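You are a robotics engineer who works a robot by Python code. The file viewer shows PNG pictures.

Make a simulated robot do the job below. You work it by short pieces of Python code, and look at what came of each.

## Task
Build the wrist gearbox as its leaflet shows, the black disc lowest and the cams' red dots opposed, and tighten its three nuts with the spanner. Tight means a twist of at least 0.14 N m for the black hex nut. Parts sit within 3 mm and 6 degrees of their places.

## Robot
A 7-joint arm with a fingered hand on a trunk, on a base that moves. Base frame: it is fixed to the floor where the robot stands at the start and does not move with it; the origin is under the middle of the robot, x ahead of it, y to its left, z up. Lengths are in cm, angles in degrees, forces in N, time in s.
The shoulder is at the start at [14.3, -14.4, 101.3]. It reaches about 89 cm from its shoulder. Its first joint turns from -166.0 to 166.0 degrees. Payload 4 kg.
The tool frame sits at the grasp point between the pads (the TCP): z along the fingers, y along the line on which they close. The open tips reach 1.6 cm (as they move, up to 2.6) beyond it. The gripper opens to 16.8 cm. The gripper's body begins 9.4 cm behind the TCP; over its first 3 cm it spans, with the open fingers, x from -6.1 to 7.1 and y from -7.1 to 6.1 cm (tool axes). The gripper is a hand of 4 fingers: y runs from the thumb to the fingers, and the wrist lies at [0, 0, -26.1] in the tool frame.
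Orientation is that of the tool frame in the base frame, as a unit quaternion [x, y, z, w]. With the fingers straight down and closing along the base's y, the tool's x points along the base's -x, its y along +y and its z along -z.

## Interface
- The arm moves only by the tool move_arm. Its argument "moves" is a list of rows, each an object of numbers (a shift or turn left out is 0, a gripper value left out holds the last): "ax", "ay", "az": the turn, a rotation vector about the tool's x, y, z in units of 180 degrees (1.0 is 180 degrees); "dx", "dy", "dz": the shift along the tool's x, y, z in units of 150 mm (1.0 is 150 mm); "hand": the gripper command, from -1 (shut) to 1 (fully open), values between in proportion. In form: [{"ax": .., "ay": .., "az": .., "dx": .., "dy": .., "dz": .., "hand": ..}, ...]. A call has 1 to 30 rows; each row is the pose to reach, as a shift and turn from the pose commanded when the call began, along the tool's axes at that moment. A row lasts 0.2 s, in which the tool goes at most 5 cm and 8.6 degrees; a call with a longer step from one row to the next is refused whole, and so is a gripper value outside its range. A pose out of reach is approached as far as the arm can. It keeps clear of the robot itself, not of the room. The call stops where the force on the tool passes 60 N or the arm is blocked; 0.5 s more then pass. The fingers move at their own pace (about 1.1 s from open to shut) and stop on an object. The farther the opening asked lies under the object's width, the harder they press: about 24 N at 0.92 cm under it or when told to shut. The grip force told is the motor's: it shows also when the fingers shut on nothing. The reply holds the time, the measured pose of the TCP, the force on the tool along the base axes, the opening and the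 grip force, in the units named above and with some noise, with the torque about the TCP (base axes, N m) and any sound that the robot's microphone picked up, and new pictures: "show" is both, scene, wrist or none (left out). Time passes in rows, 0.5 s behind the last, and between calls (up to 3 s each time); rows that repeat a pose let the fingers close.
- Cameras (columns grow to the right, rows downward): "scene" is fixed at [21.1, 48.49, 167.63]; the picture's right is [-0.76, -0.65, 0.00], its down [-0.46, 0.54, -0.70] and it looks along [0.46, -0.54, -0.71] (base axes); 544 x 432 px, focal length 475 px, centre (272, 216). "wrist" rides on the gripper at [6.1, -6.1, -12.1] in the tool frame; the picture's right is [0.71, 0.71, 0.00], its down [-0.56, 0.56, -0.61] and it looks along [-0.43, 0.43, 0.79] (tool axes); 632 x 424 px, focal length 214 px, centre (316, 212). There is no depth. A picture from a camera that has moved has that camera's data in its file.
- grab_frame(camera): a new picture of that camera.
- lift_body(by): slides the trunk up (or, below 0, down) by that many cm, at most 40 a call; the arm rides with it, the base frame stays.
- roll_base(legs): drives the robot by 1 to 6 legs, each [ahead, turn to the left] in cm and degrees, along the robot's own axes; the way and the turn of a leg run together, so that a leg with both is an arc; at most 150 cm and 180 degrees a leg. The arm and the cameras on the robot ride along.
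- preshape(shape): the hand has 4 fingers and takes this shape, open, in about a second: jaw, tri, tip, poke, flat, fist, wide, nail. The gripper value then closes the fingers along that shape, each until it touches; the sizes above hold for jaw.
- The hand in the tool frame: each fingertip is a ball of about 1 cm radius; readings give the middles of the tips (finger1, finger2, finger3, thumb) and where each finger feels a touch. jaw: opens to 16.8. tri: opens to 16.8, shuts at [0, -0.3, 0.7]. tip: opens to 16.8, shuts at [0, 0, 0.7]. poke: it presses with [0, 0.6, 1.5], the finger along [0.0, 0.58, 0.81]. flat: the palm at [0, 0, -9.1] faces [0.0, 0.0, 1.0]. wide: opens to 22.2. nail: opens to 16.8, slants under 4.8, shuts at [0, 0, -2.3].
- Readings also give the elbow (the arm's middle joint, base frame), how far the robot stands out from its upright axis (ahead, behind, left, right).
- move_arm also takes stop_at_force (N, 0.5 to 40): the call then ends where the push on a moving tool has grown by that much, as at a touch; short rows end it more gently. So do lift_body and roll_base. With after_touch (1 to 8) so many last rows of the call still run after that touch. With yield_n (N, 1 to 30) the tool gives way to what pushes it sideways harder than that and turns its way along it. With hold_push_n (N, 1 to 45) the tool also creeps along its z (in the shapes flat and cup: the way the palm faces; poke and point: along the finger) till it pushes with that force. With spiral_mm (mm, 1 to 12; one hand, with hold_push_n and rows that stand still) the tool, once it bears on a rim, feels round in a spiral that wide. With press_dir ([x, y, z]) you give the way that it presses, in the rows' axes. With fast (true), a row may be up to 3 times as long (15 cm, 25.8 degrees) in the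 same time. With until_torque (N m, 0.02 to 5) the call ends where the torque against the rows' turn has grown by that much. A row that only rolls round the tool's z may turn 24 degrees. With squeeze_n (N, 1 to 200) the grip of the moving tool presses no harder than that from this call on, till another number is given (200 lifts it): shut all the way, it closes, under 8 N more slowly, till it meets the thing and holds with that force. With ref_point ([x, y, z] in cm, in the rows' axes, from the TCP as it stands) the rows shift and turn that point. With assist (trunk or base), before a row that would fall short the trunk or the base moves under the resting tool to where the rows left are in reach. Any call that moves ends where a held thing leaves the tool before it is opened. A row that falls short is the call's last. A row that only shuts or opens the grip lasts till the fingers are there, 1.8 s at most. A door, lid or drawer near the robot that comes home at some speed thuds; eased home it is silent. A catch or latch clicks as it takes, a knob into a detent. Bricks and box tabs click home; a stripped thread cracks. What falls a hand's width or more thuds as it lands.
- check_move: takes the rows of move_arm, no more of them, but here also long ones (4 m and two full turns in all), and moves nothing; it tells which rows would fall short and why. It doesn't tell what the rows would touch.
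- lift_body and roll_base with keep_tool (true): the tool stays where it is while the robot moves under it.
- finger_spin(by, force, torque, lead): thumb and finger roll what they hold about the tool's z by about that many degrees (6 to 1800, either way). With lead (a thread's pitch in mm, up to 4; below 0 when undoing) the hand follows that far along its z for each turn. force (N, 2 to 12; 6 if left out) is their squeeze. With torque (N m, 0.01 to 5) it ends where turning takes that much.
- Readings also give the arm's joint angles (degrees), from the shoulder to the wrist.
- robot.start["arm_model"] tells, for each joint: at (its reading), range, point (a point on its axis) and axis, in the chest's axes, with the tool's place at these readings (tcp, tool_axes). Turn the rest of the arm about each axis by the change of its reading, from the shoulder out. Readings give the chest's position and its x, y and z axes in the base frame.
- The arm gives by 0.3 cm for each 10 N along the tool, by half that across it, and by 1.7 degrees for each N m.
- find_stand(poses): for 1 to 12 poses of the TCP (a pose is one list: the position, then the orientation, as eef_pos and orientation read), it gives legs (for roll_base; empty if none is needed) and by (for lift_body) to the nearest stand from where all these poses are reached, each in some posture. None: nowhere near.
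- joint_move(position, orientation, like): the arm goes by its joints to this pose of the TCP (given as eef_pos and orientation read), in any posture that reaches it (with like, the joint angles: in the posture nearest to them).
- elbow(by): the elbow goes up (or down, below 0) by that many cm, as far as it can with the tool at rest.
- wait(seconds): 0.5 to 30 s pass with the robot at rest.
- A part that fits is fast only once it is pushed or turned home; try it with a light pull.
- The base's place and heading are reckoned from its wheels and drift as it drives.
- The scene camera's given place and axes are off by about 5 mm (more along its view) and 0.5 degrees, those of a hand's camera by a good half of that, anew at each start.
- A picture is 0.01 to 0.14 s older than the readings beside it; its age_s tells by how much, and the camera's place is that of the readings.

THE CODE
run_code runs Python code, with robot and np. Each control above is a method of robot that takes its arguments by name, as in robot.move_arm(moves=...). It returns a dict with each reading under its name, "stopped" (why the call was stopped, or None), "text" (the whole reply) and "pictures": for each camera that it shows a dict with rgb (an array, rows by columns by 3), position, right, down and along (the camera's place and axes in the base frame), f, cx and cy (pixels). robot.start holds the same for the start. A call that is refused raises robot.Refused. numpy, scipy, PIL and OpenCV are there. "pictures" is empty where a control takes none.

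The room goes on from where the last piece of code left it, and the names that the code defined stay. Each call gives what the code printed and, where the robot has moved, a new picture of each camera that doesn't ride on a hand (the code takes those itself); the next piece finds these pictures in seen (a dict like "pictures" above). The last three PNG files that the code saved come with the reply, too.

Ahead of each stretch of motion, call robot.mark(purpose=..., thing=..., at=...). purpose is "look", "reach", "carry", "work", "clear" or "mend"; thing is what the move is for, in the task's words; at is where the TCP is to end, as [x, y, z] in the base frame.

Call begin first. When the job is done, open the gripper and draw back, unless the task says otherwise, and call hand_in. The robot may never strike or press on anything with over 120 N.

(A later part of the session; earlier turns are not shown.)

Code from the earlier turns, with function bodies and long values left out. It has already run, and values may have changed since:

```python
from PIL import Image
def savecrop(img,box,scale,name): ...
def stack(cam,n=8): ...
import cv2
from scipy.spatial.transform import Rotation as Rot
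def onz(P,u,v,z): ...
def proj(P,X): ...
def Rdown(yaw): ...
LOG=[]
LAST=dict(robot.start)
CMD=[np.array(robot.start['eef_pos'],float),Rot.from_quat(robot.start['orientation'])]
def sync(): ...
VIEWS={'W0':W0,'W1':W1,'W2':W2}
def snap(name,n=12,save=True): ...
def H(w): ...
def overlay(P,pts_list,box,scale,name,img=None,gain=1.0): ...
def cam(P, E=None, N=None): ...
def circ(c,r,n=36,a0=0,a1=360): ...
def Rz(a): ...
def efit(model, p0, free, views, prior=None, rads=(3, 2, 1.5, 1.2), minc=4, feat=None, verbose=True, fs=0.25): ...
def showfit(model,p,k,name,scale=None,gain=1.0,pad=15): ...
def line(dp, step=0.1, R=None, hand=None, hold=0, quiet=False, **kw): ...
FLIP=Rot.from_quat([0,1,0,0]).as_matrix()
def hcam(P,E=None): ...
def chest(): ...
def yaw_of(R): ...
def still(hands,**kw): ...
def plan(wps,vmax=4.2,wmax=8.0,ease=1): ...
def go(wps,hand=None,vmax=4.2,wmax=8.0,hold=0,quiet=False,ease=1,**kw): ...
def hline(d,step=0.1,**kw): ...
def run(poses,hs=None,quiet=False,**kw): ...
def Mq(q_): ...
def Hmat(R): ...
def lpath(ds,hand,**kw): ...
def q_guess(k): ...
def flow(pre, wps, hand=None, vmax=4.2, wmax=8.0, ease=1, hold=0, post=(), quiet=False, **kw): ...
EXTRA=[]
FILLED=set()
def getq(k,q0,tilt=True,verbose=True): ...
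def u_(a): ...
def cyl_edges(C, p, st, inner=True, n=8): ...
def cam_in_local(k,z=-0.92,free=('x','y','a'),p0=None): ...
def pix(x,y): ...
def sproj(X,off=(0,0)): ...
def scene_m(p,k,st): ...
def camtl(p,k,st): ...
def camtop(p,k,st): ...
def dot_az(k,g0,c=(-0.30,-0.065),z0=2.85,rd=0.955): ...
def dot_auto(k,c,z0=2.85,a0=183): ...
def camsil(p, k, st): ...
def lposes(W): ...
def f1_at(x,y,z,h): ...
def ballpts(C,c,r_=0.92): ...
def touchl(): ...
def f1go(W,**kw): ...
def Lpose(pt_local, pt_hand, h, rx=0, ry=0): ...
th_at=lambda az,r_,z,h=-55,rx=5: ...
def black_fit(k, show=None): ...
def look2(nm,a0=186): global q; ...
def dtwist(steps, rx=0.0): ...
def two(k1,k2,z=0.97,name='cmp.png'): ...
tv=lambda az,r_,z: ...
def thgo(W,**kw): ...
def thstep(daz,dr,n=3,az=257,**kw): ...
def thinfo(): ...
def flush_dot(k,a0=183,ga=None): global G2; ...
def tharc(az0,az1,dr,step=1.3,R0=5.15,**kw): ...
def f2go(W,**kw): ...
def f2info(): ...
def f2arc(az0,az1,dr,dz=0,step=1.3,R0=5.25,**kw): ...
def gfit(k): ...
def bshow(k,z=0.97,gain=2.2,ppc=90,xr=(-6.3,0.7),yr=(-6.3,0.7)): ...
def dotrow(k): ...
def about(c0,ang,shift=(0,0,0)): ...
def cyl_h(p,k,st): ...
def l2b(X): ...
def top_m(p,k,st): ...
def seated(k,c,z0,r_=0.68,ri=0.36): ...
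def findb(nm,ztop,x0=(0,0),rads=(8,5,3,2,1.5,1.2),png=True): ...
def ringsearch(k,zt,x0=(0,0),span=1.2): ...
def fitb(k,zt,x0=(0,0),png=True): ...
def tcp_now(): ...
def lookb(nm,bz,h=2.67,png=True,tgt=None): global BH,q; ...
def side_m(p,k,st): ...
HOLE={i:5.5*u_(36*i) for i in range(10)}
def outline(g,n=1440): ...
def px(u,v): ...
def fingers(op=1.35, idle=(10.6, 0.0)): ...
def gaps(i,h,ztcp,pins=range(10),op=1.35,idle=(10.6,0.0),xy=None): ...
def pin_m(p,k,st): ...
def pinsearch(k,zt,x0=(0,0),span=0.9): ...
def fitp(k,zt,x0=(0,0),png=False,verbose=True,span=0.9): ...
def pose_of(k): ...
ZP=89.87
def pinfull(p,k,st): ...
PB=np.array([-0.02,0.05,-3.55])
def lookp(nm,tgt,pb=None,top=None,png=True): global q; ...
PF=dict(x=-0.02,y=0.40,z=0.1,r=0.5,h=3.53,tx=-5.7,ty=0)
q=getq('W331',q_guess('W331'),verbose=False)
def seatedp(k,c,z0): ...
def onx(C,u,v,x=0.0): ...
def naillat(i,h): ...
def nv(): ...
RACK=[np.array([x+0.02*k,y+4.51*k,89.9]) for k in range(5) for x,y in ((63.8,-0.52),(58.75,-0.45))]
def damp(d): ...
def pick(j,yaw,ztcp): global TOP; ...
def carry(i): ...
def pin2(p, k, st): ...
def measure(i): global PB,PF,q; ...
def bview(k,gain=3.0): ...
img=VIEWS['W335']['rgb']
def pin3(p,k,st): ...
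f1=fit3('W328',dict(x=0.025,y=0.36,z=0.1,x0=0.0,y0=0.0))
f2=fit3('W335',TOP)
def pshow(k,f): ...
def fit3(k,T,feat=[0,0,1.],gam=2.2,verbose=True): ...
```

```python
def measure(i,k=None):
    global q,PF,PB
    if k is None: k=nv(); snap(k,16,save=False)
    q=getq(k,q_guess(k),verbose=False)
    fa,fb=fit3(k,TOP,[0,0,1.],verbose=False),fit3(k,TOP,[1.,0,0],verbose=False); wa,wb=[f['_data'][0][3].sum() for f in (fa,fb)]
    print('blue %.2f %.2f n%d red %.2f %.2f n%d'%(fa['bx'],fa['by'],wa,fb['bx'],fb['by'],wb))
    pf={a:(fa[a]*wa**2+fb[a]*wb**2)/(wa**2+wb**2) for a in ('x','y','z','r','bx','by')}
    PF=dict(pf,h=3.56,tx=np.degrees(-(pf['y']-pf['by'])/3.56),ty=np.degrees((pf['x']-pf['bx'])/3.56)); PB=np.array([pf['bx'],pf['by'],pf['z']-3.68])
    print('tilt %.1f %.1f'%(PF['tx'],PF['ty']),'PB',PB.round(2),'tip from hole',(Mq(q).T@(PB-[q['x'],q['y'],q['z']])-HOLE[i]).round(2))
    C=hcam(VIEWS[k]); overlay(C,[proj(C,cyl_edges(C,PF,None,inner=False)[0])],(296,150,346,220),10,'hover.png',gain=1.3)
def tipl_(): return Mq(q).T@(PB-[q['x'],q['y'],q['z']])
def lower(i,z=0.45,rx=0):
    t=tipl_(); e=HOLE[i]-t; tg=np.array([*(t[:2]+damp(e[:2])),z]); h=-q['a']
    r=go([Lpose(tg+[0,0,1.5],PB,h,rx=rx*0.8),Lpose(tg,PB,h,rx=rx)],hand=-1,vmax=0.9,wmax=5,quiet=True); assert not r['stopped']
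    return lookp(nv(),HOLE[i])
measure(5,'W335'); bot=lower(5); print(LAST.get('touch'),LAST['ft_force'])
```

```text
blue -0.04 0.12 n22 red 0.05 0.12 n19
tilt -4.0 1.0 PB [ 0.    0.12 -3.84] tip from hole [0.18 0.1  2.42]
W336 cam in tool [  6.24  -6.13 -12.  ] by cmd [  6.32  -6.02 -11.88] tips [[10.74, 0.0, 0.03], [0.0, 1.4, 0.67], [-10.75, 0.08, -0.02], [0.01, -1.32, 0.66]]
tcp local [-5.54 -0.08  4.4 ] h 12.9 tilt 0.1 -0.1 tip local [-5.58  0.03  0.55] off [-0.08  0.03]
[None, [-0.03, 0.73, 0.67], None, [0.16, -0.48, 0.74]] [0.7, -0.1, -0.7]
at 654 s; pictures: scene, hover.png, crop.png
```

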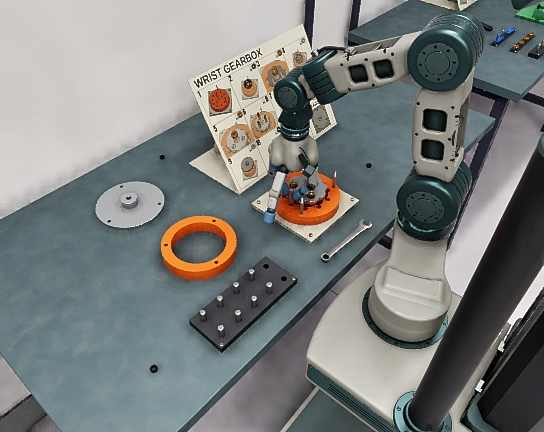

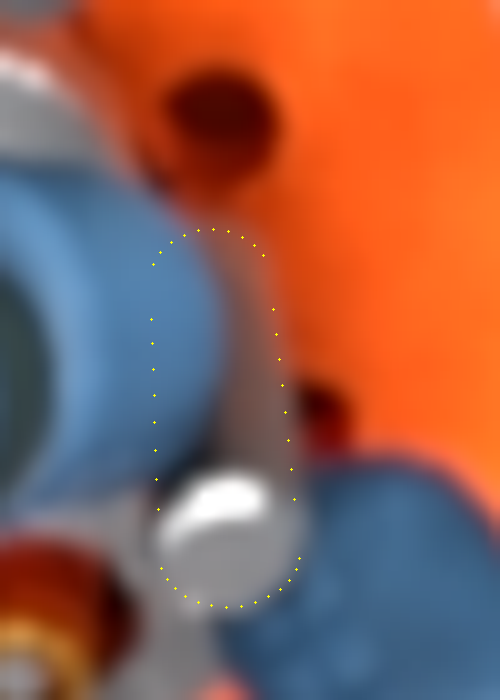

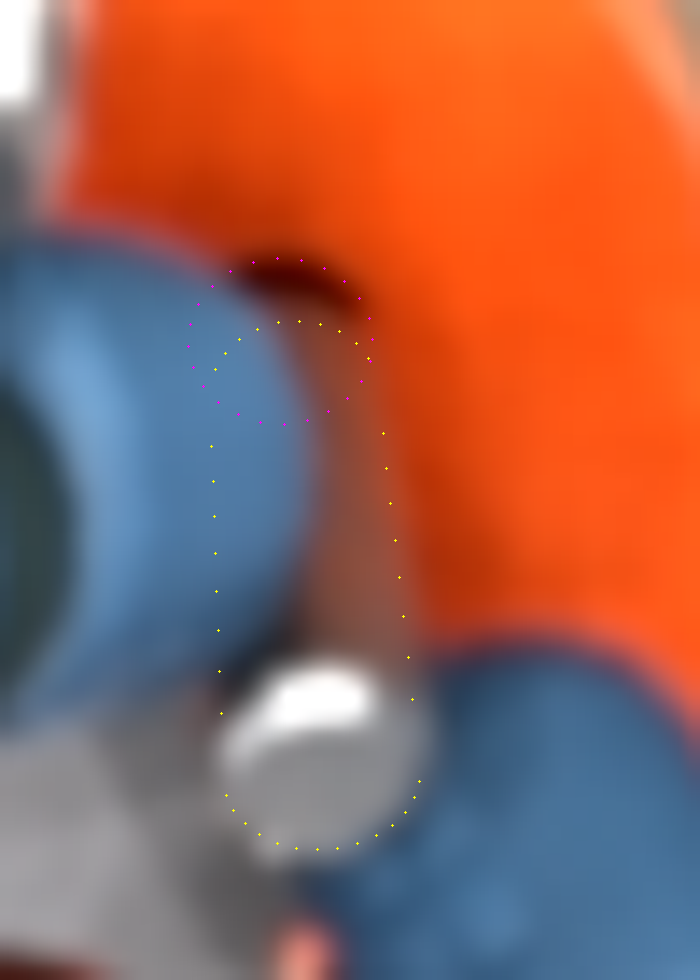

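```python
def sink(i,d=(0,0),zend=-0.45,f=2.5):
    z0=tipl_()[2]; zs=list(np.arange(min(z0-0.2,0.3),zend-0.01,-0.13))
    r=lpath([(d[0],d[1],z-z0) for z in zs],-1,stop_at_force=f,quiet=True); print('stop:',r['stopped'],'F',r['ft_force'])
    b=lookp(nv(),HOLE[i]); print(touchl()); return b
bot=sink(5,(0.05,0.0))
```

```text
t 655.6 pos [70.46, -17.23, 93.7] yaw -77.8 tilt 0.3 F [-0.4, -0.2, 1.0] T [-0.04, 0.03, 0.01] w 0.6 ff 4.2 stop stopped in row 5: the force on the tool changed by as much as was asked; the commanded pose now lies on the row's line, as far along as the tool got q [68.8, -77.7, 3.0, 124.4, -0.1, 52.8, -1.6]
    touch: [-, [-0.02, 0.66, 0.71], -, [-0.02, -0.72, 0.88]]
    joints allow a turn about the tool's z of: [180.0, -170.0]
    stops so far: 2, the hardest at 87 N
    stopped in row 5: the force on the tool changed by as much as was asked; the commanded pose now lies on the row's line, as far along as the tool got
   tips [[10.74, 0.0, 0.03], [0.0, 1.4, 0.67], [-10.75, 0.08, -0.02], [0.01, -1.32, 0.66]]
stop: stopped in row 5: the force on the tool changed by as much as was asked; the commanded pose now lies on the row's line, as far along as the tool got F [-0.4, -0.2, 1.0]
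W337 cam in tool [  6.23  -6.   -12.  ] by cmd [  6.23  -6.   -12.  ] tips [[10.74, 0.0, 0.03], [0.0, 1.4, 0.67], [-10.75, 0.08, -0.02], [0.01, -1.32, 0.66]]
tcp local [-5.53 -0.1   3.89] h 12.9 tilt 0.2 -0.1 tip local [-5.56  0.    0.05] off [-0.06  0.  ]
[None, array([-5.66,  0.54,  3.18]), None, array([-5.35, -0.81,  3.01])]
at 656 s; pictures: scene, crop.png
```

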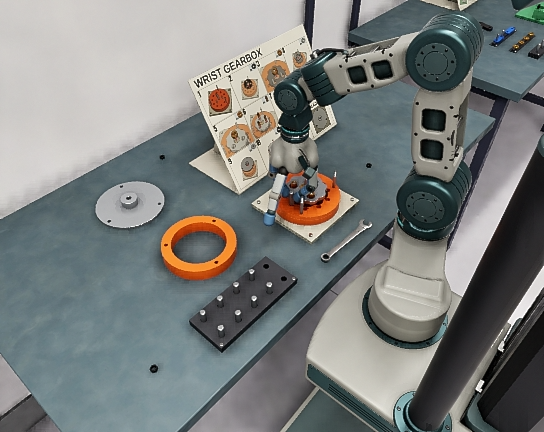

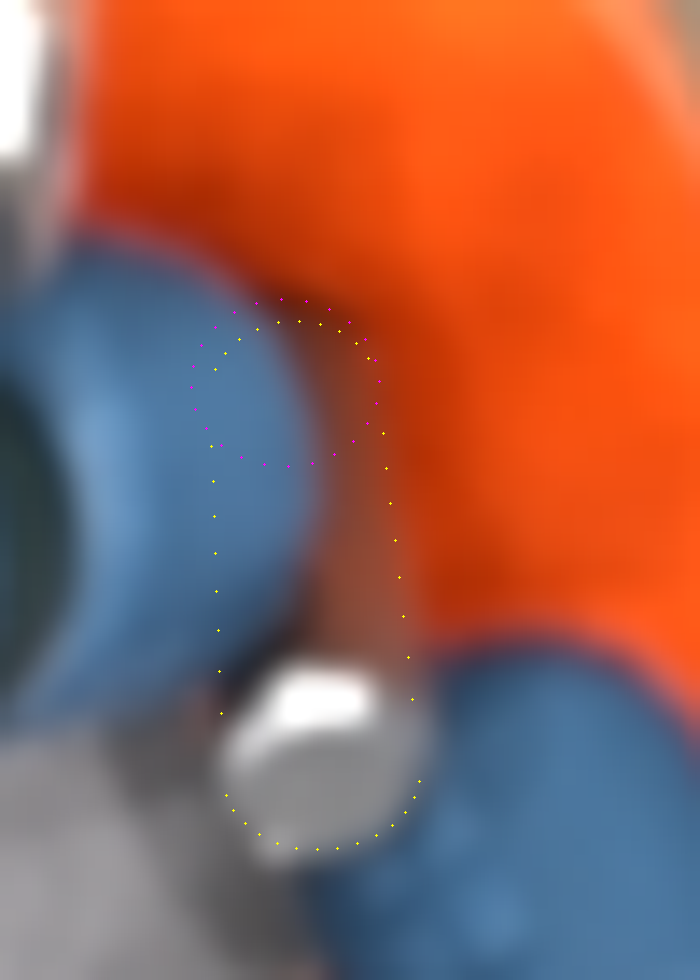

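```python
r=run([(CMD[0].copy(),CMD[1])]*2,[H(1.4)]*2)
k=nv(); snap(k,12,save=False); q=getq(k,q_guess(k),verbose=False); savecrop(VIEWS[k]['rgb'],(286,140,356,220),11,'crop.png')
```

```text
t 656.5 pos [70.47, -17.23, 93.69] yaw -77.8 tilt 0.3 F [-0.5, 0.0, -0.2] T [-0.04, -0.01, 0.02] w 1.37 ff 0.1 stop None q [68.8, -77.7, 3.0, 124.4, -0.1, 52.8, -1.6]
    mean force: [0.1, 0.17, 0.47]
    touch: [-, -, -, [-0.43, -1.76, 1.77]]
    joints allow a turn about the tool's z of: [180.0, -170.0]
    stops so far: 2, the hardest at 87 N
   tips [[10.74, 0.0, 0.03], [-0.01, 1.73, 0.68], [-10.75, 0.08, -0.02], [0.02, -1.55, 0.77]]
W338 cam in tool [  6.23  -6.01 -12.  ] by cmd [  6.23  -6.   -11.99] tips [[10.74, 0.0, 0.03], [-0.01, 1.73, 0.68], [-10.75, 0.08, -0.02], [0.02, -1.55, 0.77]]
at 657 s; pictures: scene, crop.png
```

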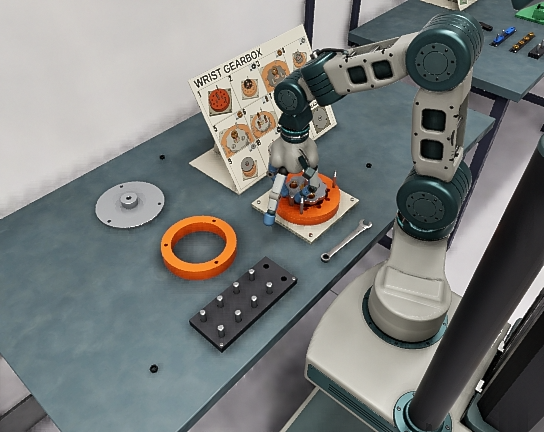

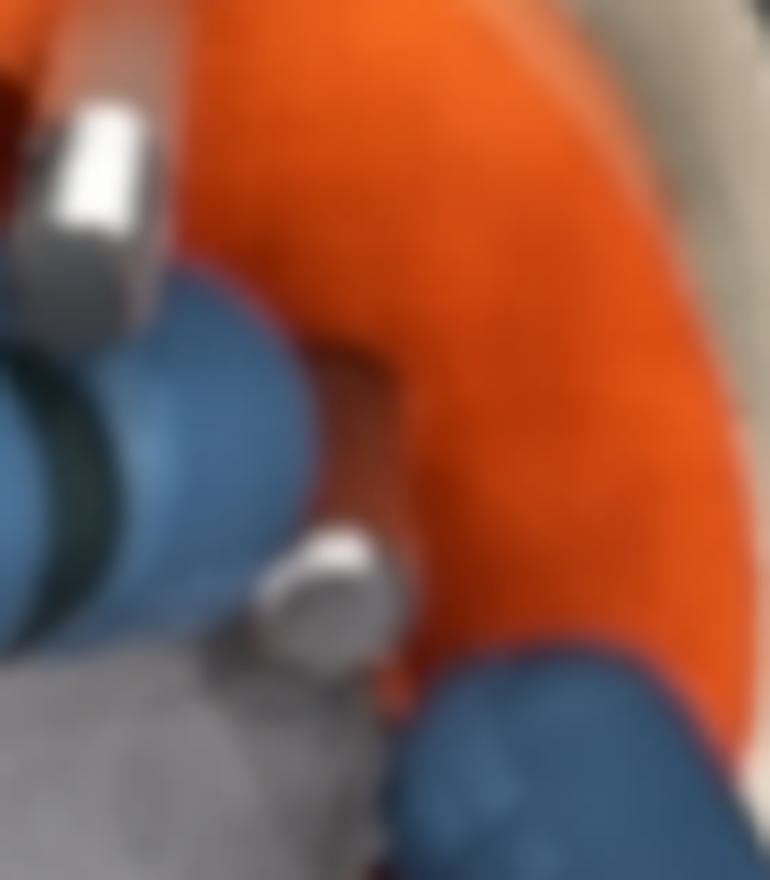

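```python
zz=seatedp(k,HOLE[5],2.67); assert zz<2.95
FILLED.add(5); EXTRA.append((HOLE[5][0],HOLE[5][1],0.62,0,2.85))
YT=0.28
def pick(j,yaw,ztcp):
    global TOP
    p0=CMD[0].copy(); y0=yaw_of(CMD[1]); dy=(yaw-y0); R1=Rdown(yaw); tg=RACK[j]-Rz(yaw)@[0,YT,0]; d=tg-p0; d[2]=0; L=np.linalg.norm(d); d/=L
    robot.mark(purpose='reach',thing='pin',at=[float(tg[0]),float(tg[1]),ztcp])
    s=min(L-7,max(4,(-9.5-p0[1])/d[1]))
    pre=[(p0+[0,0,0.5],CMD[1]),(p0+[0,0,1.7],CMD[1]),(p0+[0,0,3.3],Rdown(y0))]
    wps=[(np.array([*(p0+2.0*d)[:2],98.4]),Rdown(y0+0.05*dy)),(np.array([*(p0+s*d)[:2],97.8]),Rdown(y0+dy*max(0.75,s/L))),(tg-0.6*d+[0,0,4.0],R1),(tg+[0,0,2.5],R1)]
    r=flow(pre,wps,hand=lambda i,n:None if i<3 else H(2.4),vmax=4.6,quiet=True,squeeze_n=200); assert not r['stopped']
    k=nv(); snap(k,10,save=False); b=fitp(k,ZP-tcp_now()[2],(0,0.2)); assert 0.45<b['r']<0.62
    pg=CMD[0]+Hmat(CMD[1])@np.array([*damp([b['x']-0.02,b['y']-YT]),0]); pg[2]=ztcp+0.08
    r=go([((pg+CMD[0])/2*[0,0,1]+pg*[1,1,0],CMD[1]),(pg,CMD[1])],hand=None,vmax=1.4,quiet=True); assert not r['stopped']
    for n in range(3):
        k=nv(); snap(k,10,save=False); zt=ZP-tcp_now()[2]; b=fitp(k,zt,(0,0.2)); assert 0.45<b['r']<0.62
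        e=np.array([b['x']-0.02,b['y']-YT]); ez=tcp_now()[2]-ztcp
        if (abs(e[0])<0.1 and abs(e[1])<0.17 and ez<0.14) or n==2: break
        hline((*damp(e),-damp(ez) if ez>0.1 else 0),step=0.3,quiet=True)
    r=run([(CMD[0].copy(),CMD[1])]*2,[-1,-1],squeeze_n=4,quiet=True); z1=tcp_now()[2]
    k=nv(); snap(k,10,save=False); zt=ZP-(z1+tcp_now()[2])/2; t_=fitp(k,zt,(0,0.2),span=0.5)
    TOP=dict(x=t_['x'],y=t_['y'],z=zt,x0=b['x'],y0=(b['y']+t_['y'])/2); print('w',LAST['grip_width'],'ff',LAST['finger_force'],LAST.get('touch'),'top',{a:round(float(v),2) for a,v in TOP.items()})
    assert 0.5<LAST['grip_width']<1.15 and LAST['finger_force']>1.5
_snap=snap
import io,contextlib
def snap(name,n=12,save=True):
    with contextlib.redirect_stdout(io.StringIO()): return _snap(name,n,save)
pick(2,-40,90.12); carry(6); measure(6)
```

```text
x=0.053(0.009) y=0.112(0.008) r=0.538(0.007) | n [31] rms 0.25
top on the axis at z 2.68, side miss 0.01
x=0.135(0.014) y=0.186(0.011) r=0.518(0.009) | n [24] rms 0.24
x=-0.044(0.008) y=0.265(0.007) r=0.554(0.005) | n [36] rms 0.25
x=-0.139(0.011) y=0.230(0.008) r=0.505(0.007) | n [27] rms 0.23
w 0.98 ff 3.8 [None, [0.07, 0.56, 0.63], None, [0.16, -0.6, 0.56]] top {'x': -0.14, 'y': 0.23, 'z': -0.34, 'x0': -0.04, 'y0': 0.25}
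t 664.9 pos [67.49, -18.22, 96.64] yaw -47.6 tilt 0.5 F [0.0, 0.2, 0.2] T [-0.02, 0.03, 0.01] w 0.01 ff 3.9 stop stopped in row 11: the held thing left the tool; the commanded pose is now the measured one q [67.5, -74.4, -8.0, 129.9, -0.8, 57.9, -33.1]
    joints allow a turn about the tool's z of: [210.0, -140.0]
    stops so far: 2, the hardest at 87 N
    stopped in row 11: the held thing left the tool; the commanded pose is now the measured one
   tips [[12.28, 0.07, -1.08], [-0.06, 0.9, 0.71], [-12.2, -0.04, -1.09], [0.01, -0.83, 0.74]]
Traceback (most recent call last):
  File "code430", line 29, in <module>
    pick(2,-40,90.12); carry(6); measure(6)
                       ~~~~~^^^
  File "code423", line 34, in carry
    r=flow(pre,wps,hand=-1,vmax=4.4,quiet=True); assert not r['stopped']; print('w',LAST['grip_width'],'ff',LAST['finger_force'],LAST['joint angles'])
                                                        ^^^^^^^^^^^^^^^^
AssertionError
at 665 s; pictures: scene
```

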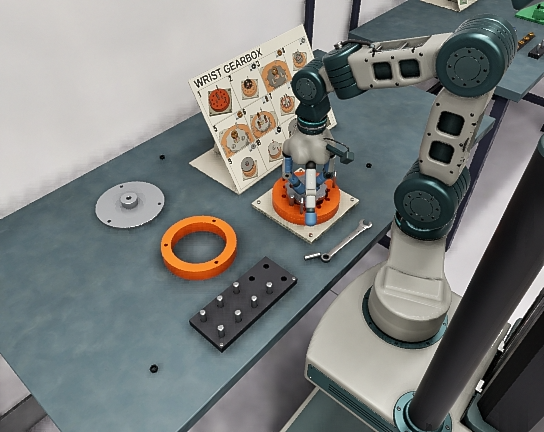

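```python
k=nv(); snap(k,12); S=stack('scene',8); savecrop(S['rgb'],(230,170,390,300),7,'scene_crop.png')
print(LOG[-1]['text'])
```

```text
t: 664.9
eef_pos: [67.49, -18.22, 96.64]
orientation: [0.404, 0.915, 0.004, -0.001]
ft_force: [0.0, 0.2, 0.2]
ft_torque: [-0.02, 0.03, 0.01]
grip_width: 0.01
finger_force: 3.9
shape: tip
fingertips: [[12.28, 0.07, -1.08], [-0.06, 0.9, 0.71], [-12.2, -0.04, -1.09], [0.01, -0.83, 0.74]]
joint angles: [67.5, -74.4, -8.0, 129.9, -0.8, 57.9, -33.1]
elbow: [41.54, -22.5, 134.73]
joints allow a turn about the tool's z of: [210.0, -140.0]
trunk travel left (down, up): [-56.8, 2.2]
robot x, y, heading: [28.71, -7.7, 1.8]
stands out: [47.9, 26.3, 26.7, 26.7]
chest position: [28.78, -7.6, 108.28]
chest axes: [[0.9996, 0.0299, 0.0], [-0.0299, 0.9996, 0.0], [0.0, 0.0, 1.0]]
stops so far: 2, the hardest at 87 N
stopped in row 11: the held thing left the tool; the commanded pose is now the measured one
at 665 s; pictures: wrist.png, scene_crop.png
```

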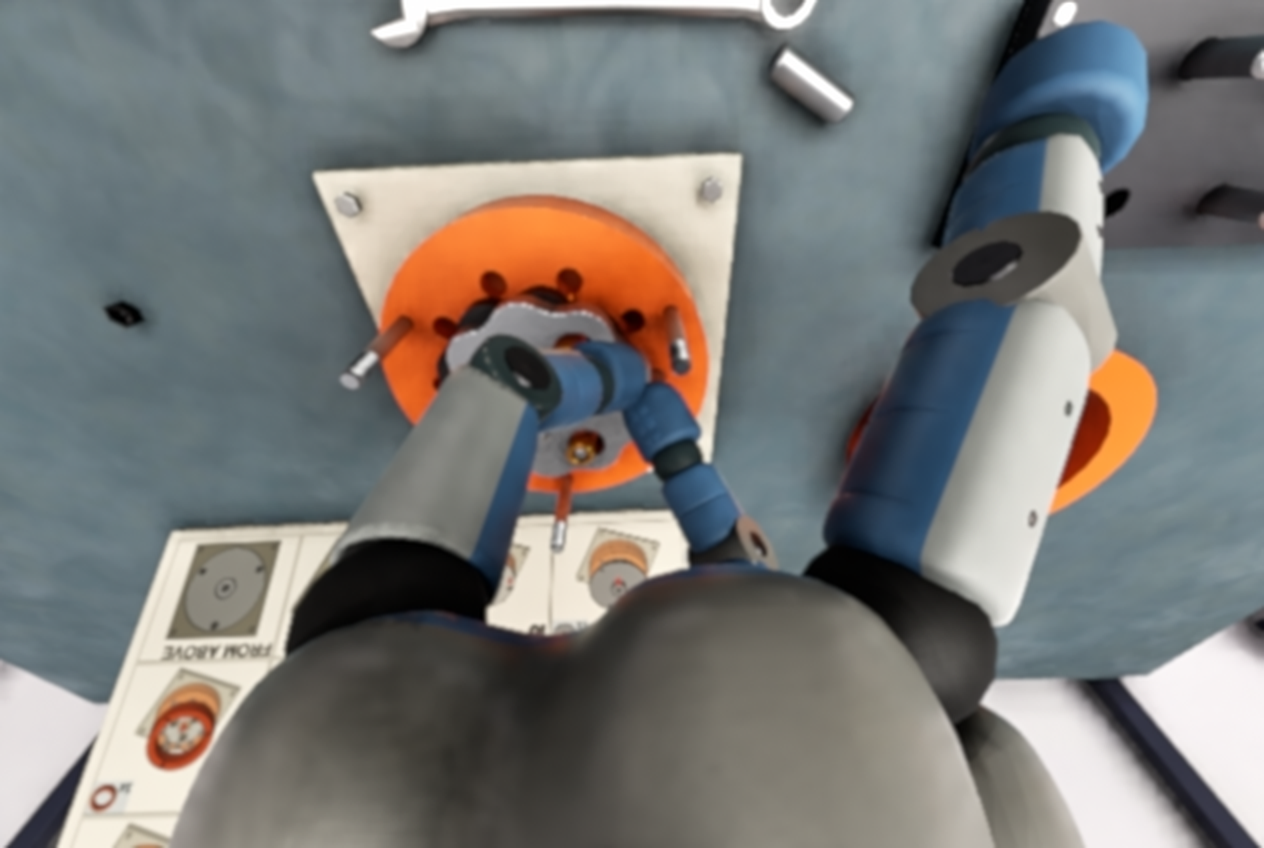

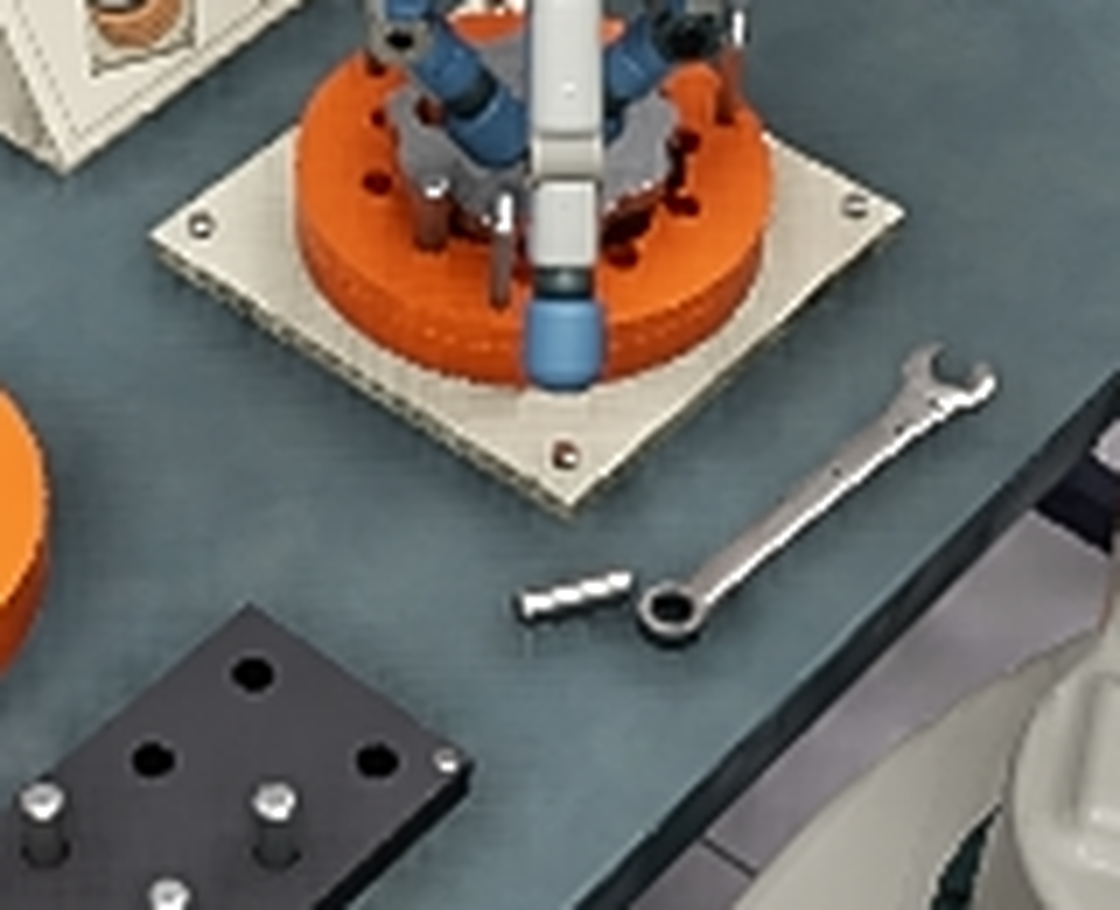

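```python
for r_ in LOG:
    if r_.get('shape')=='nail': print(r_['t'],r_['eef_pos'],'w',r_['grip_width'],'ff',r_['finger_force'],'F',r_['ft_force'],r_['fingertips'],r_.get('touch'),str(r_['stopped'])[:40])
C=cam(VIEWS[list(VIEWS)[-1]]); print(onz(C,783/2,64/2,86.45).round(2),onz(C,840/2,108/2,86.45).round(2),'ring end',onz(C,788/2,4/2,86.4).round(2))
```

```text
150.5 [86.92, 25.99, 99.6] w 16.8 ff 0.2 F [0.0, -0.2, -0.3] [[12.08, 0.08, -1.03], [-0.02, 9.35, 0.67], [-12.04, 0.0, -1.02], [-0.04, -9.34, 0.64]] None None
152.2 [87.06, 25.63, 90.14] w 5.94 ff 0.0 F [0.0, -0.2, 0.0] [[12.38, -0.01, -1.33], [-0.08, 3.99, -0.66], [-12.35, 0.01, -1.14], [0.0, -3.66, -1.41]] None None
154.3 [86.94, 25.34, 87.92] w 3.98 ff 0.1 F [0.5, -0.1, 0.5] [[12.37, -0.06, -1.17], [0.05, 2.92, -2.44], [-12.35, 0.01, -1.14], [0.02, -2.91, -2.32]] None None
156.6 [86.95, 25.5, 85.47] w 3.98 ff 0.1 F [-0.1, 1.0, 0.4] [[12.46, 0.03, -1.44], [0.05, 2.92, -2.44], [-12.57, -0.02, -1.39], [0.02, -2.91, -2.32]] [[12.48, -0.02, -0.5], None, None, None] stopped in row 9: the force on the tool 
158.9 [86.86, 25.52, 85.49] w 3.98 ff 0.0 F [-0.8, 0.0, 4.1] [[12.46, 0.03, -1.44], [0.05, 2.92, -2.44], [-12.51, -0.05, -1.28], [0.02, -2.91, -2.32]] [[12.52, 0.02, -0.49], None, [-12.45, 0.05, -0.53], None] None
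160.7 [86.89, 25.56, 85.5] w 3.98 ff 0.2 F [0.1, 0.9, 4.2] [[12.39, -0.02, -1.32], [0.05, 2.92, -2.44], [-12.51, -0.01, -1.32], [0.02, -2.91, -2.32]] [[12.4, -0.03, -0.48], None, [-12.43, -0.01, -0.68], None] stopped in row 6: the force on the tool 
162.0 [86.88, 25.49, 88.61] w 3.98 ff 0.0 F [-0.5, 0.7, 0.6] [[12.39, -0.02, -1.32], [0.05, 2.92, -2.44], [-12.43, 0.04, -1.27], [0.02, -2.91, -2.32]] None None
[ 58.25 -11.55  86.45] [59.79 -8.9  86.45] ring end [ 56.51 -11.65  86.4 ]
at 665 s; pictures: none, as the robot has not moved
```

```python
# for the record: did the planned carry pass close to a stud?
c0=(CMD[0].copy(),CMD[1]); 
st=l2b(7.2*u_(210)); print('stud',st.round(2))
Pp=np.array([59.65,-9.15,90.6])
robot.mark(purpose='mend',thing='pin',at=[59.65,-9.15,87.6])
wps=[(np.array([66.8,-17.4,98.3]),Rdown(-40)),(np.array([60.5,-10.0,97.6]),Rdown(48)),(Pp+[0,0,1.5],Rdown(55)),(Pp,Rdown(55))]
c_,Rc_=chest(); mins=[]
for p_,R_ in plan(wps,4.2,8.0):
    S=fingers(2.2,(12.4,1.25)); X=np.array([s[0] for s in S])@Hmat(R_).T+p_; r_=np.array([s[1] for s in S]); d=[]
    for a in (90,210,330):
        o=l2b(7.2*u_(a)); d.append((np.hypot(np.maximum(np.hypot(X[:,0]-o[0],X[:,1]-o[1])-0.4,0),np.maximum(X[:,2]-94.97,0))-r_).min())
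    mins.append(round(min(d),1))
print(mins)
```

```text
stud [ 67.13 -16.48  89.82]
[np.float64(1.0), np.float64(1.5), np.float64(1.8), np.float64(2.4), np.float64(2.4), np.float64(2.5), np.float64(2.6), np.float64(2.9), np.float64(3.4), np.float64(3.9), np.float64(4.4), np.float64(5.0), np.float64(4.9), np.float64(4.2), np.float64(3.8)]
at 665 s; pictures: none, as the robot has not moved
```

```python
r=flow([],wps,hand=H(2.4),vmax=4.2,squeeze_n=200)
k=nv(); P=snap(k,12); print(k,tcp_now()); savecrop(P['rgb'],(266,120,386,240),8,'crop.png')
```

```text
t 668.8 pos [59.48, -9.14, 90.69] yaw 55.3 tilt 0.2 F [0.3, -0.7, 0.1] T [-0.02, -0.05, 0.0] w 2.37 ff 0.1 stop None q [71.2, -105.5, -5.7, 141.6, -0.1, 44.3, -109.1]
    joints allow a turn about the tool's z of: [20.0, -60.0]
    stops so far: 2, the hardest at 87 N
W343 [59.51 -9.1  90.69]
at 669 s; pictures: scene, wrist.png, crop.png
```

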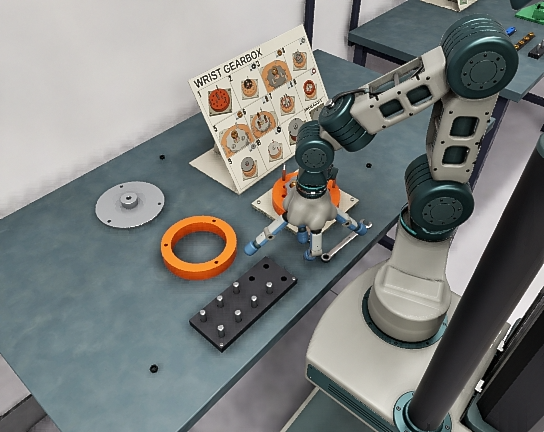

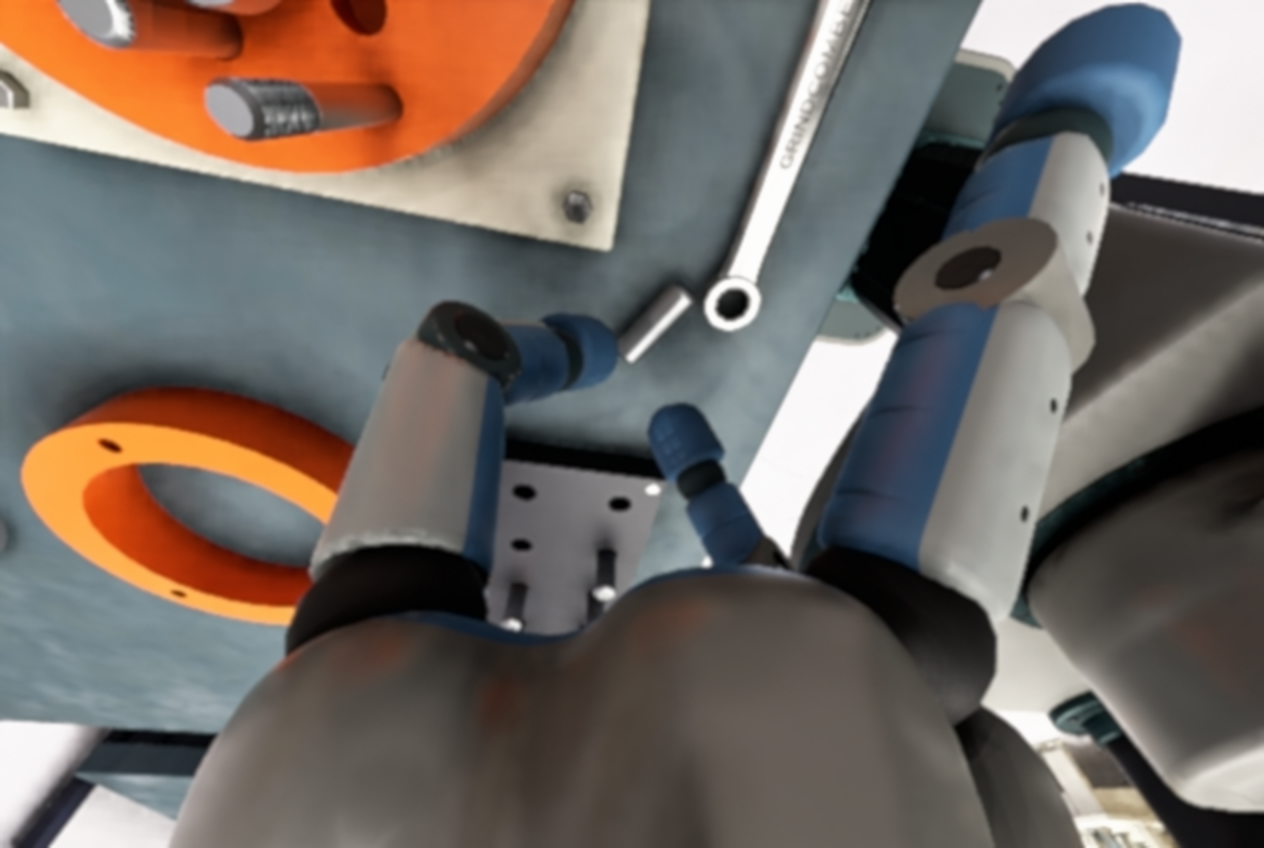

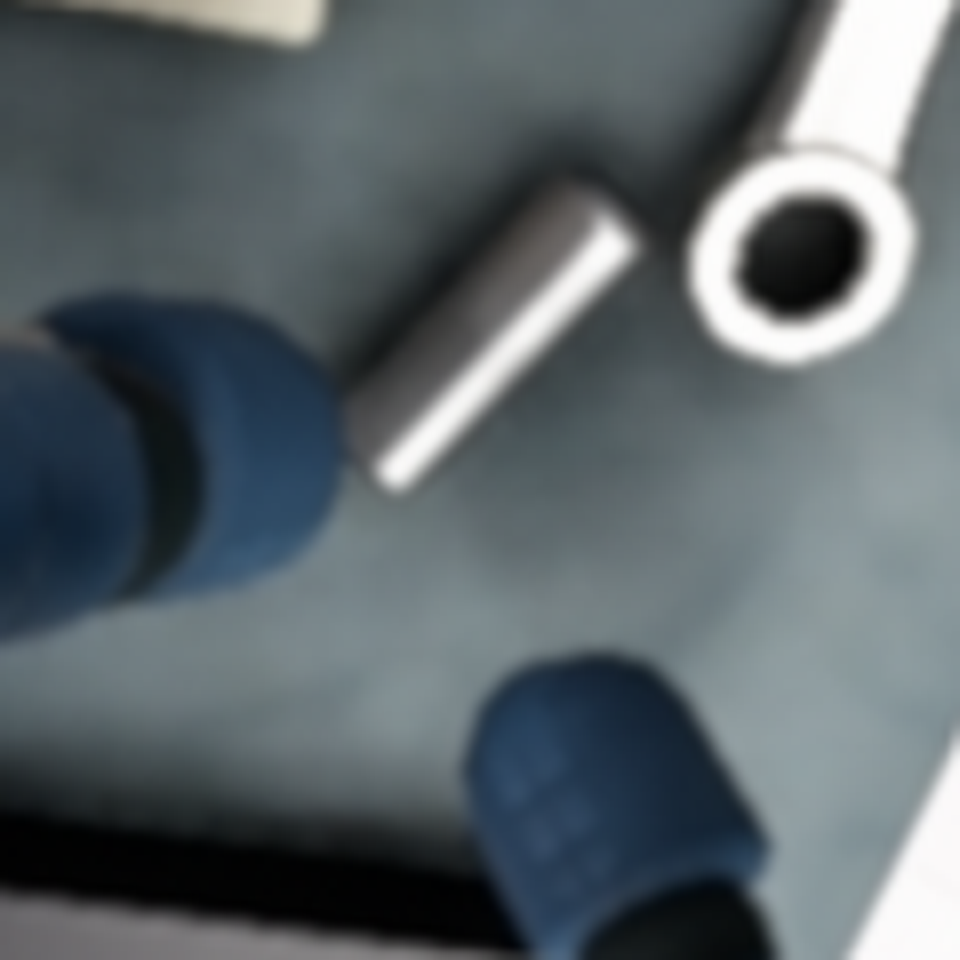

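```python
def lie_m(p,k,st):
    C=hcam(VIEWS[k]); c=np.array([p['x'],p['y'],p['z']]); a=u_(p['a'])*np.cos(np.radians(p.get('e',0)))+[0,0,np.sin(np.radians(p.get('e',0)))]
    # c: the gripped end's rim; the pin runs from it along -a
    v=C['position']-c; v=v-a*(v@a); d=np.linalg.norm(v); v/=d; n=np.cross(a,v); s=p['r']/d; P_=[];T_=[]
    for sg in (-1,1):
        o=p['r']*(s*v+sg*np.sqrt(1-s*s)*n); P_.append(c+o-np.linspace(0.12,0.9,10)[:,None]*a*p['L']); T_.append(np.tile(a,(10,1)))
    for c2,sg in ((c,1),(c-a*p['L'],-1)):
        side=1 if (C['position']-c2)@a*sg<0 else -1
        th=np.radians(np.linspace(-55,55,7)); P_.append(c2+p['r']*(side*np.cos(th)[:,None]*v+np.sin(th)[:,None]*n)); T_.append(-side*np.sin(th)[:,None]*v+np.cos(th)[:,None]*n)
    pts=np.vstack(P_); return C,pts,np.vstack(T_),np.ones(len(pts),bool),1
zt=86.45-tcp_now()[2]; C=hcam(VIEWS[k]); A=onz(C,266+375/8,120+445/8,zt); B=onz(C,266+598/8,120+222/8,zt); print(A,B,np.linalg.norm(A-B))
LP=efit(lie_m,dict(x=A[0],y=A[1],z=zt,a=np.degrees(np.arctan2(*(A-B)[[1,0]])),L=3.7,r=0.5),['x','y','a','L','r'],[k],rads=(2.5,2,1.5,1.2))
showfit(lie_m,LP,k,'fit.png',pad=10)
print(tcp_now()+Hmat(CMD[1])@np.array([LP['x'],LP['y'],LP['z']]),LP['a']+yaw_of(CMD[1]))
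```

```text
[ 0.29 -0.03 -4.24] [-3.01 -0.2  -4.24] 3.3018917837598885
x=0.304(0.015) y=-0.078(0.015) a=3.874(0.427) L=3.662(0.020) r=0.508(0.006) | n [31] rms 0.19
[59.75 -8.89 86.45] 58.87366775309046
at 669 s; pictures: fit.png
```

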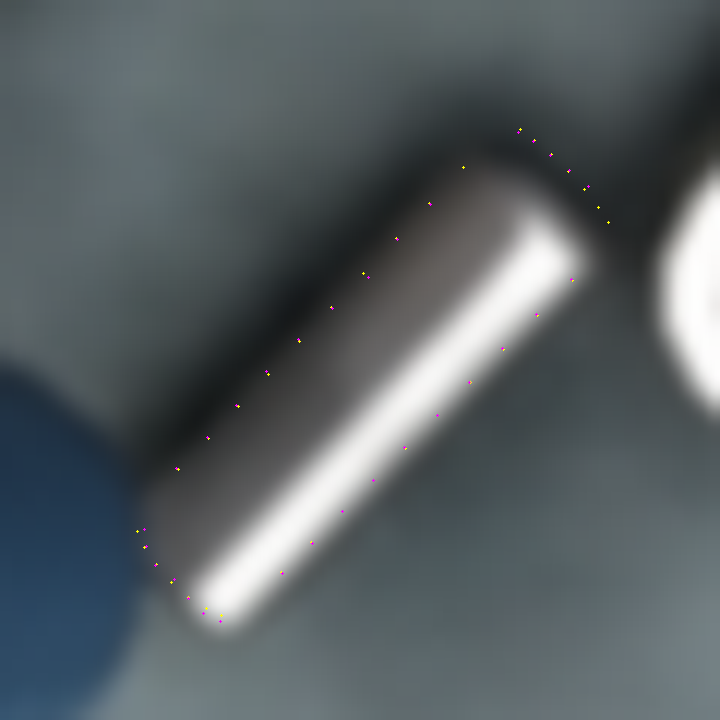

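```python
LP=efit(lie_m,dict(LP,L=3.3),['x','y','a','L'],[k],rads=(1.5,1.2))
k0='W342'; p_,Hm=pose_of(k0); p1,H1=pose_of(k); x=Hm.T@(p1+H1@np.array([LP['x'],LP['y'],LP['z']])-p_); x[2]=86.45-p_[2]
L0=efit(lie_m,dict(x=x[0],y=x[1],z=x[2],a=58.9-yaw_of(VIEWS[k0]['cmd'][1]),L=3.3,r=0.5),['x','y','a','L'],[k0],rads=(3,2,1.5,1.2))
showfit(lie_m,LP,k,'fit.png',pad=10); showfit(lie_m,L0,k0,'fit0.png',pad=10)
```

```text
x=0.303(0.015) y=-0.082(0.015) a=3.770(0.459) L=3.367(0.018) | n [34] rms 0.22
x=-12.096(0.014) y=0.617(0.012) a=107.206(0.410) L=3.377(0.017) | n [23] rms 0.24
at 669 s; pictures: fit.png, fit0.png
```

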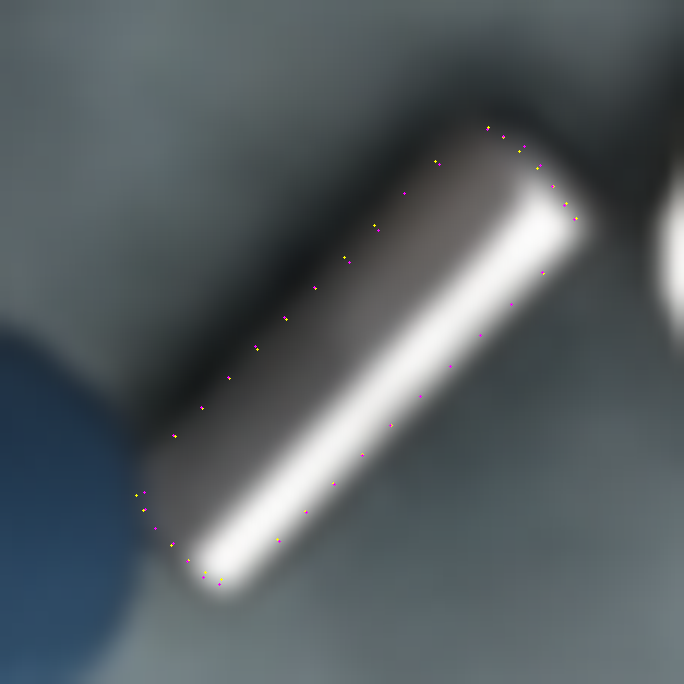

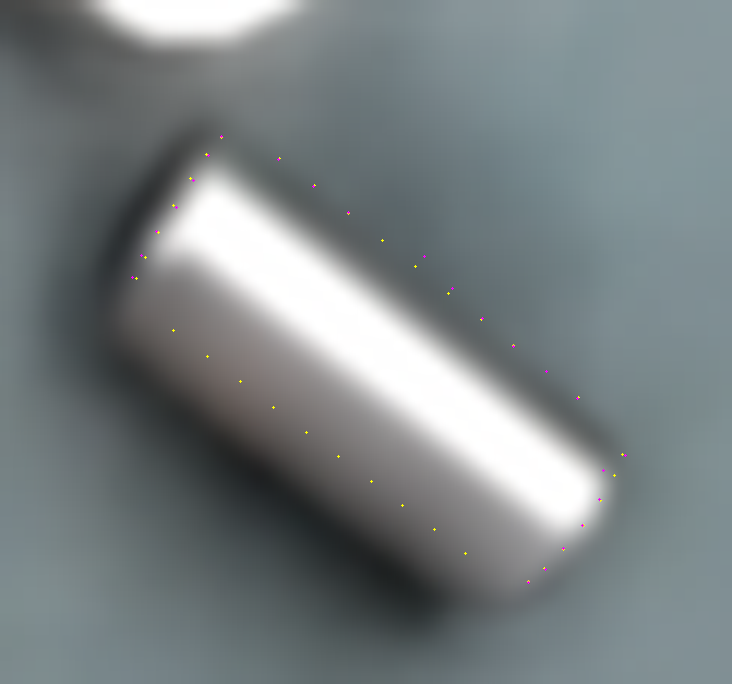

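```python
def Rh(yaw,rx=0,ry=0): return Rot.from_matrix(Rz(yaw)@Rot.from_rotvec(np.radians([rx,ry,0])).as_matrix()@FLIP)
pg=CMD[0]+Hmat(CMD[1])@np.array([-0.33,-0.12-0.2,0]); R1=Rh(56,0,-3)
r=go([(np.array([pg[0],pg[1],89.3]),Rh(56,0,-2)),(np.array([pg[0],pg[1],88.15]),R1)],hand=H(2.0),vmax=1.4,quiet=True)
k=nv(); P=snap(k,10,save=False); savecrop(P['rgb'],(276,140,376,240),9,'crop0.png'); print(tcp_now())
r=line((0,0,-0.9),step=0.1,stop_at_force=3)
k=nv(); P=snap(k,10,save=False); savecrop(P['rgb'],(276,140,376,240),9,'crop.png'); print(tcp_now())
```

```text
[59.68 -9.66 88.26]
t 672.3 pos [59.65, -9.51, 87.83] yaw 55.9 tilt 3.2 F [0.0, 0.8, 1.0] T [0.0, -0.02, 0.0] w 2.11 ff 0.0 stop stopped in row 7: the force on the tool changed by as much as was asked; the commanded pose now lies on the row's line, as far along as the tool got q [86.6, -114.6, 5.0, 137.2, -1.7, 35.1, -115.3]
    touch: [-, -, -, [0.53, -1.95, 1.79]]
    joints allow a turn about the tool's z of: [30.0, -60.0]
    stops so far: 2, the hardest at 87 N
    stopped in row 7: the force on the tool changed by as much as was asked; the commanded pose now lies on the row's line, as far along as the tool got
[59.74 -9.59 87.75]
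at 672 s; pictures: scene, crop0.png, crop.png
```

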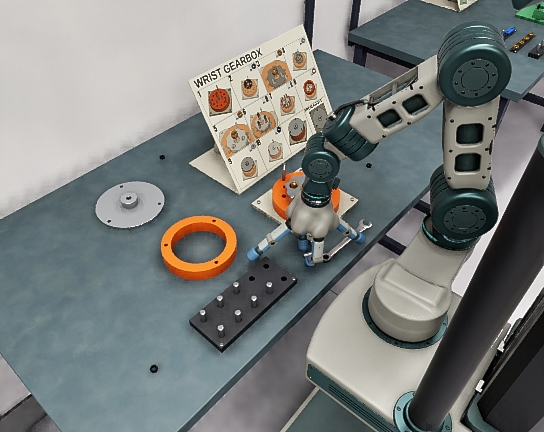

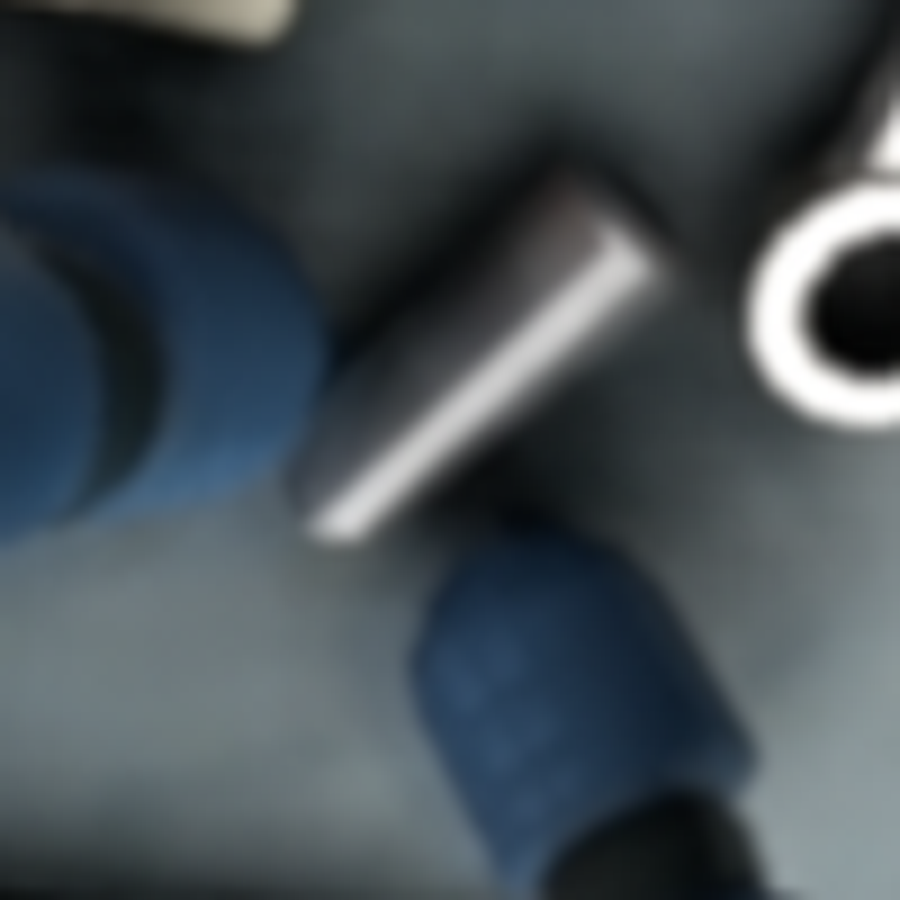

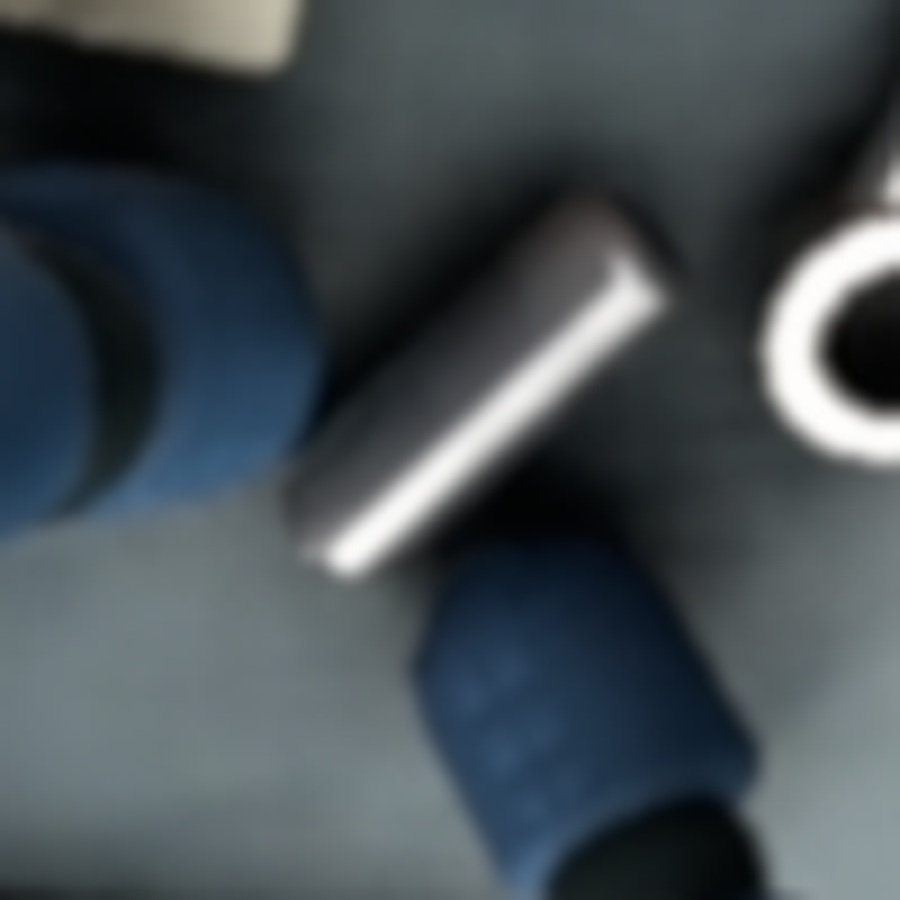

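```python
r=still([H(1.4),H(1.4),-1,-1,-1],hold_push_n=10,squeeze_n=8); sync(); print(r['fingertips'])
k=nv(); P=snap(k,8,save=False); savecrop(P['rgb'],(276,140,376,240),9,'crop.png'); print(tcp_now())
```

```text
t 674.4 pos [59.73, -9.62, 87.51] yaw 55.7 tilt 3.3 F [-0.1, -2.7, 10.0] T [-0.03, -0.1, -0.03] w 1.77 ff 5.0 stop None q [86.5, -114.6, 5.4, 137.5, -1.4, 34.2, -115.1]
    mean force: [-0.13, -2.44, 10.68]
    touch: [-, [0.21, 0.67, 0.89], [-11.01, 0.26, 0.43], [0.42, -1.09, 1.16]]
    joints allow a turn about the tool's z of: [290.0, -60.0]
    stops so far: 2, the hardest at 87 N
[[10.92, -0.07, -0.27], [0.06, 1.22, 0.34], [-11.18, 0.03, -0.27], [0.05, -1.2, 0.39]]
[59.79 -9.56 87.55]
at 674 s; pictures: scene, crop.png
```

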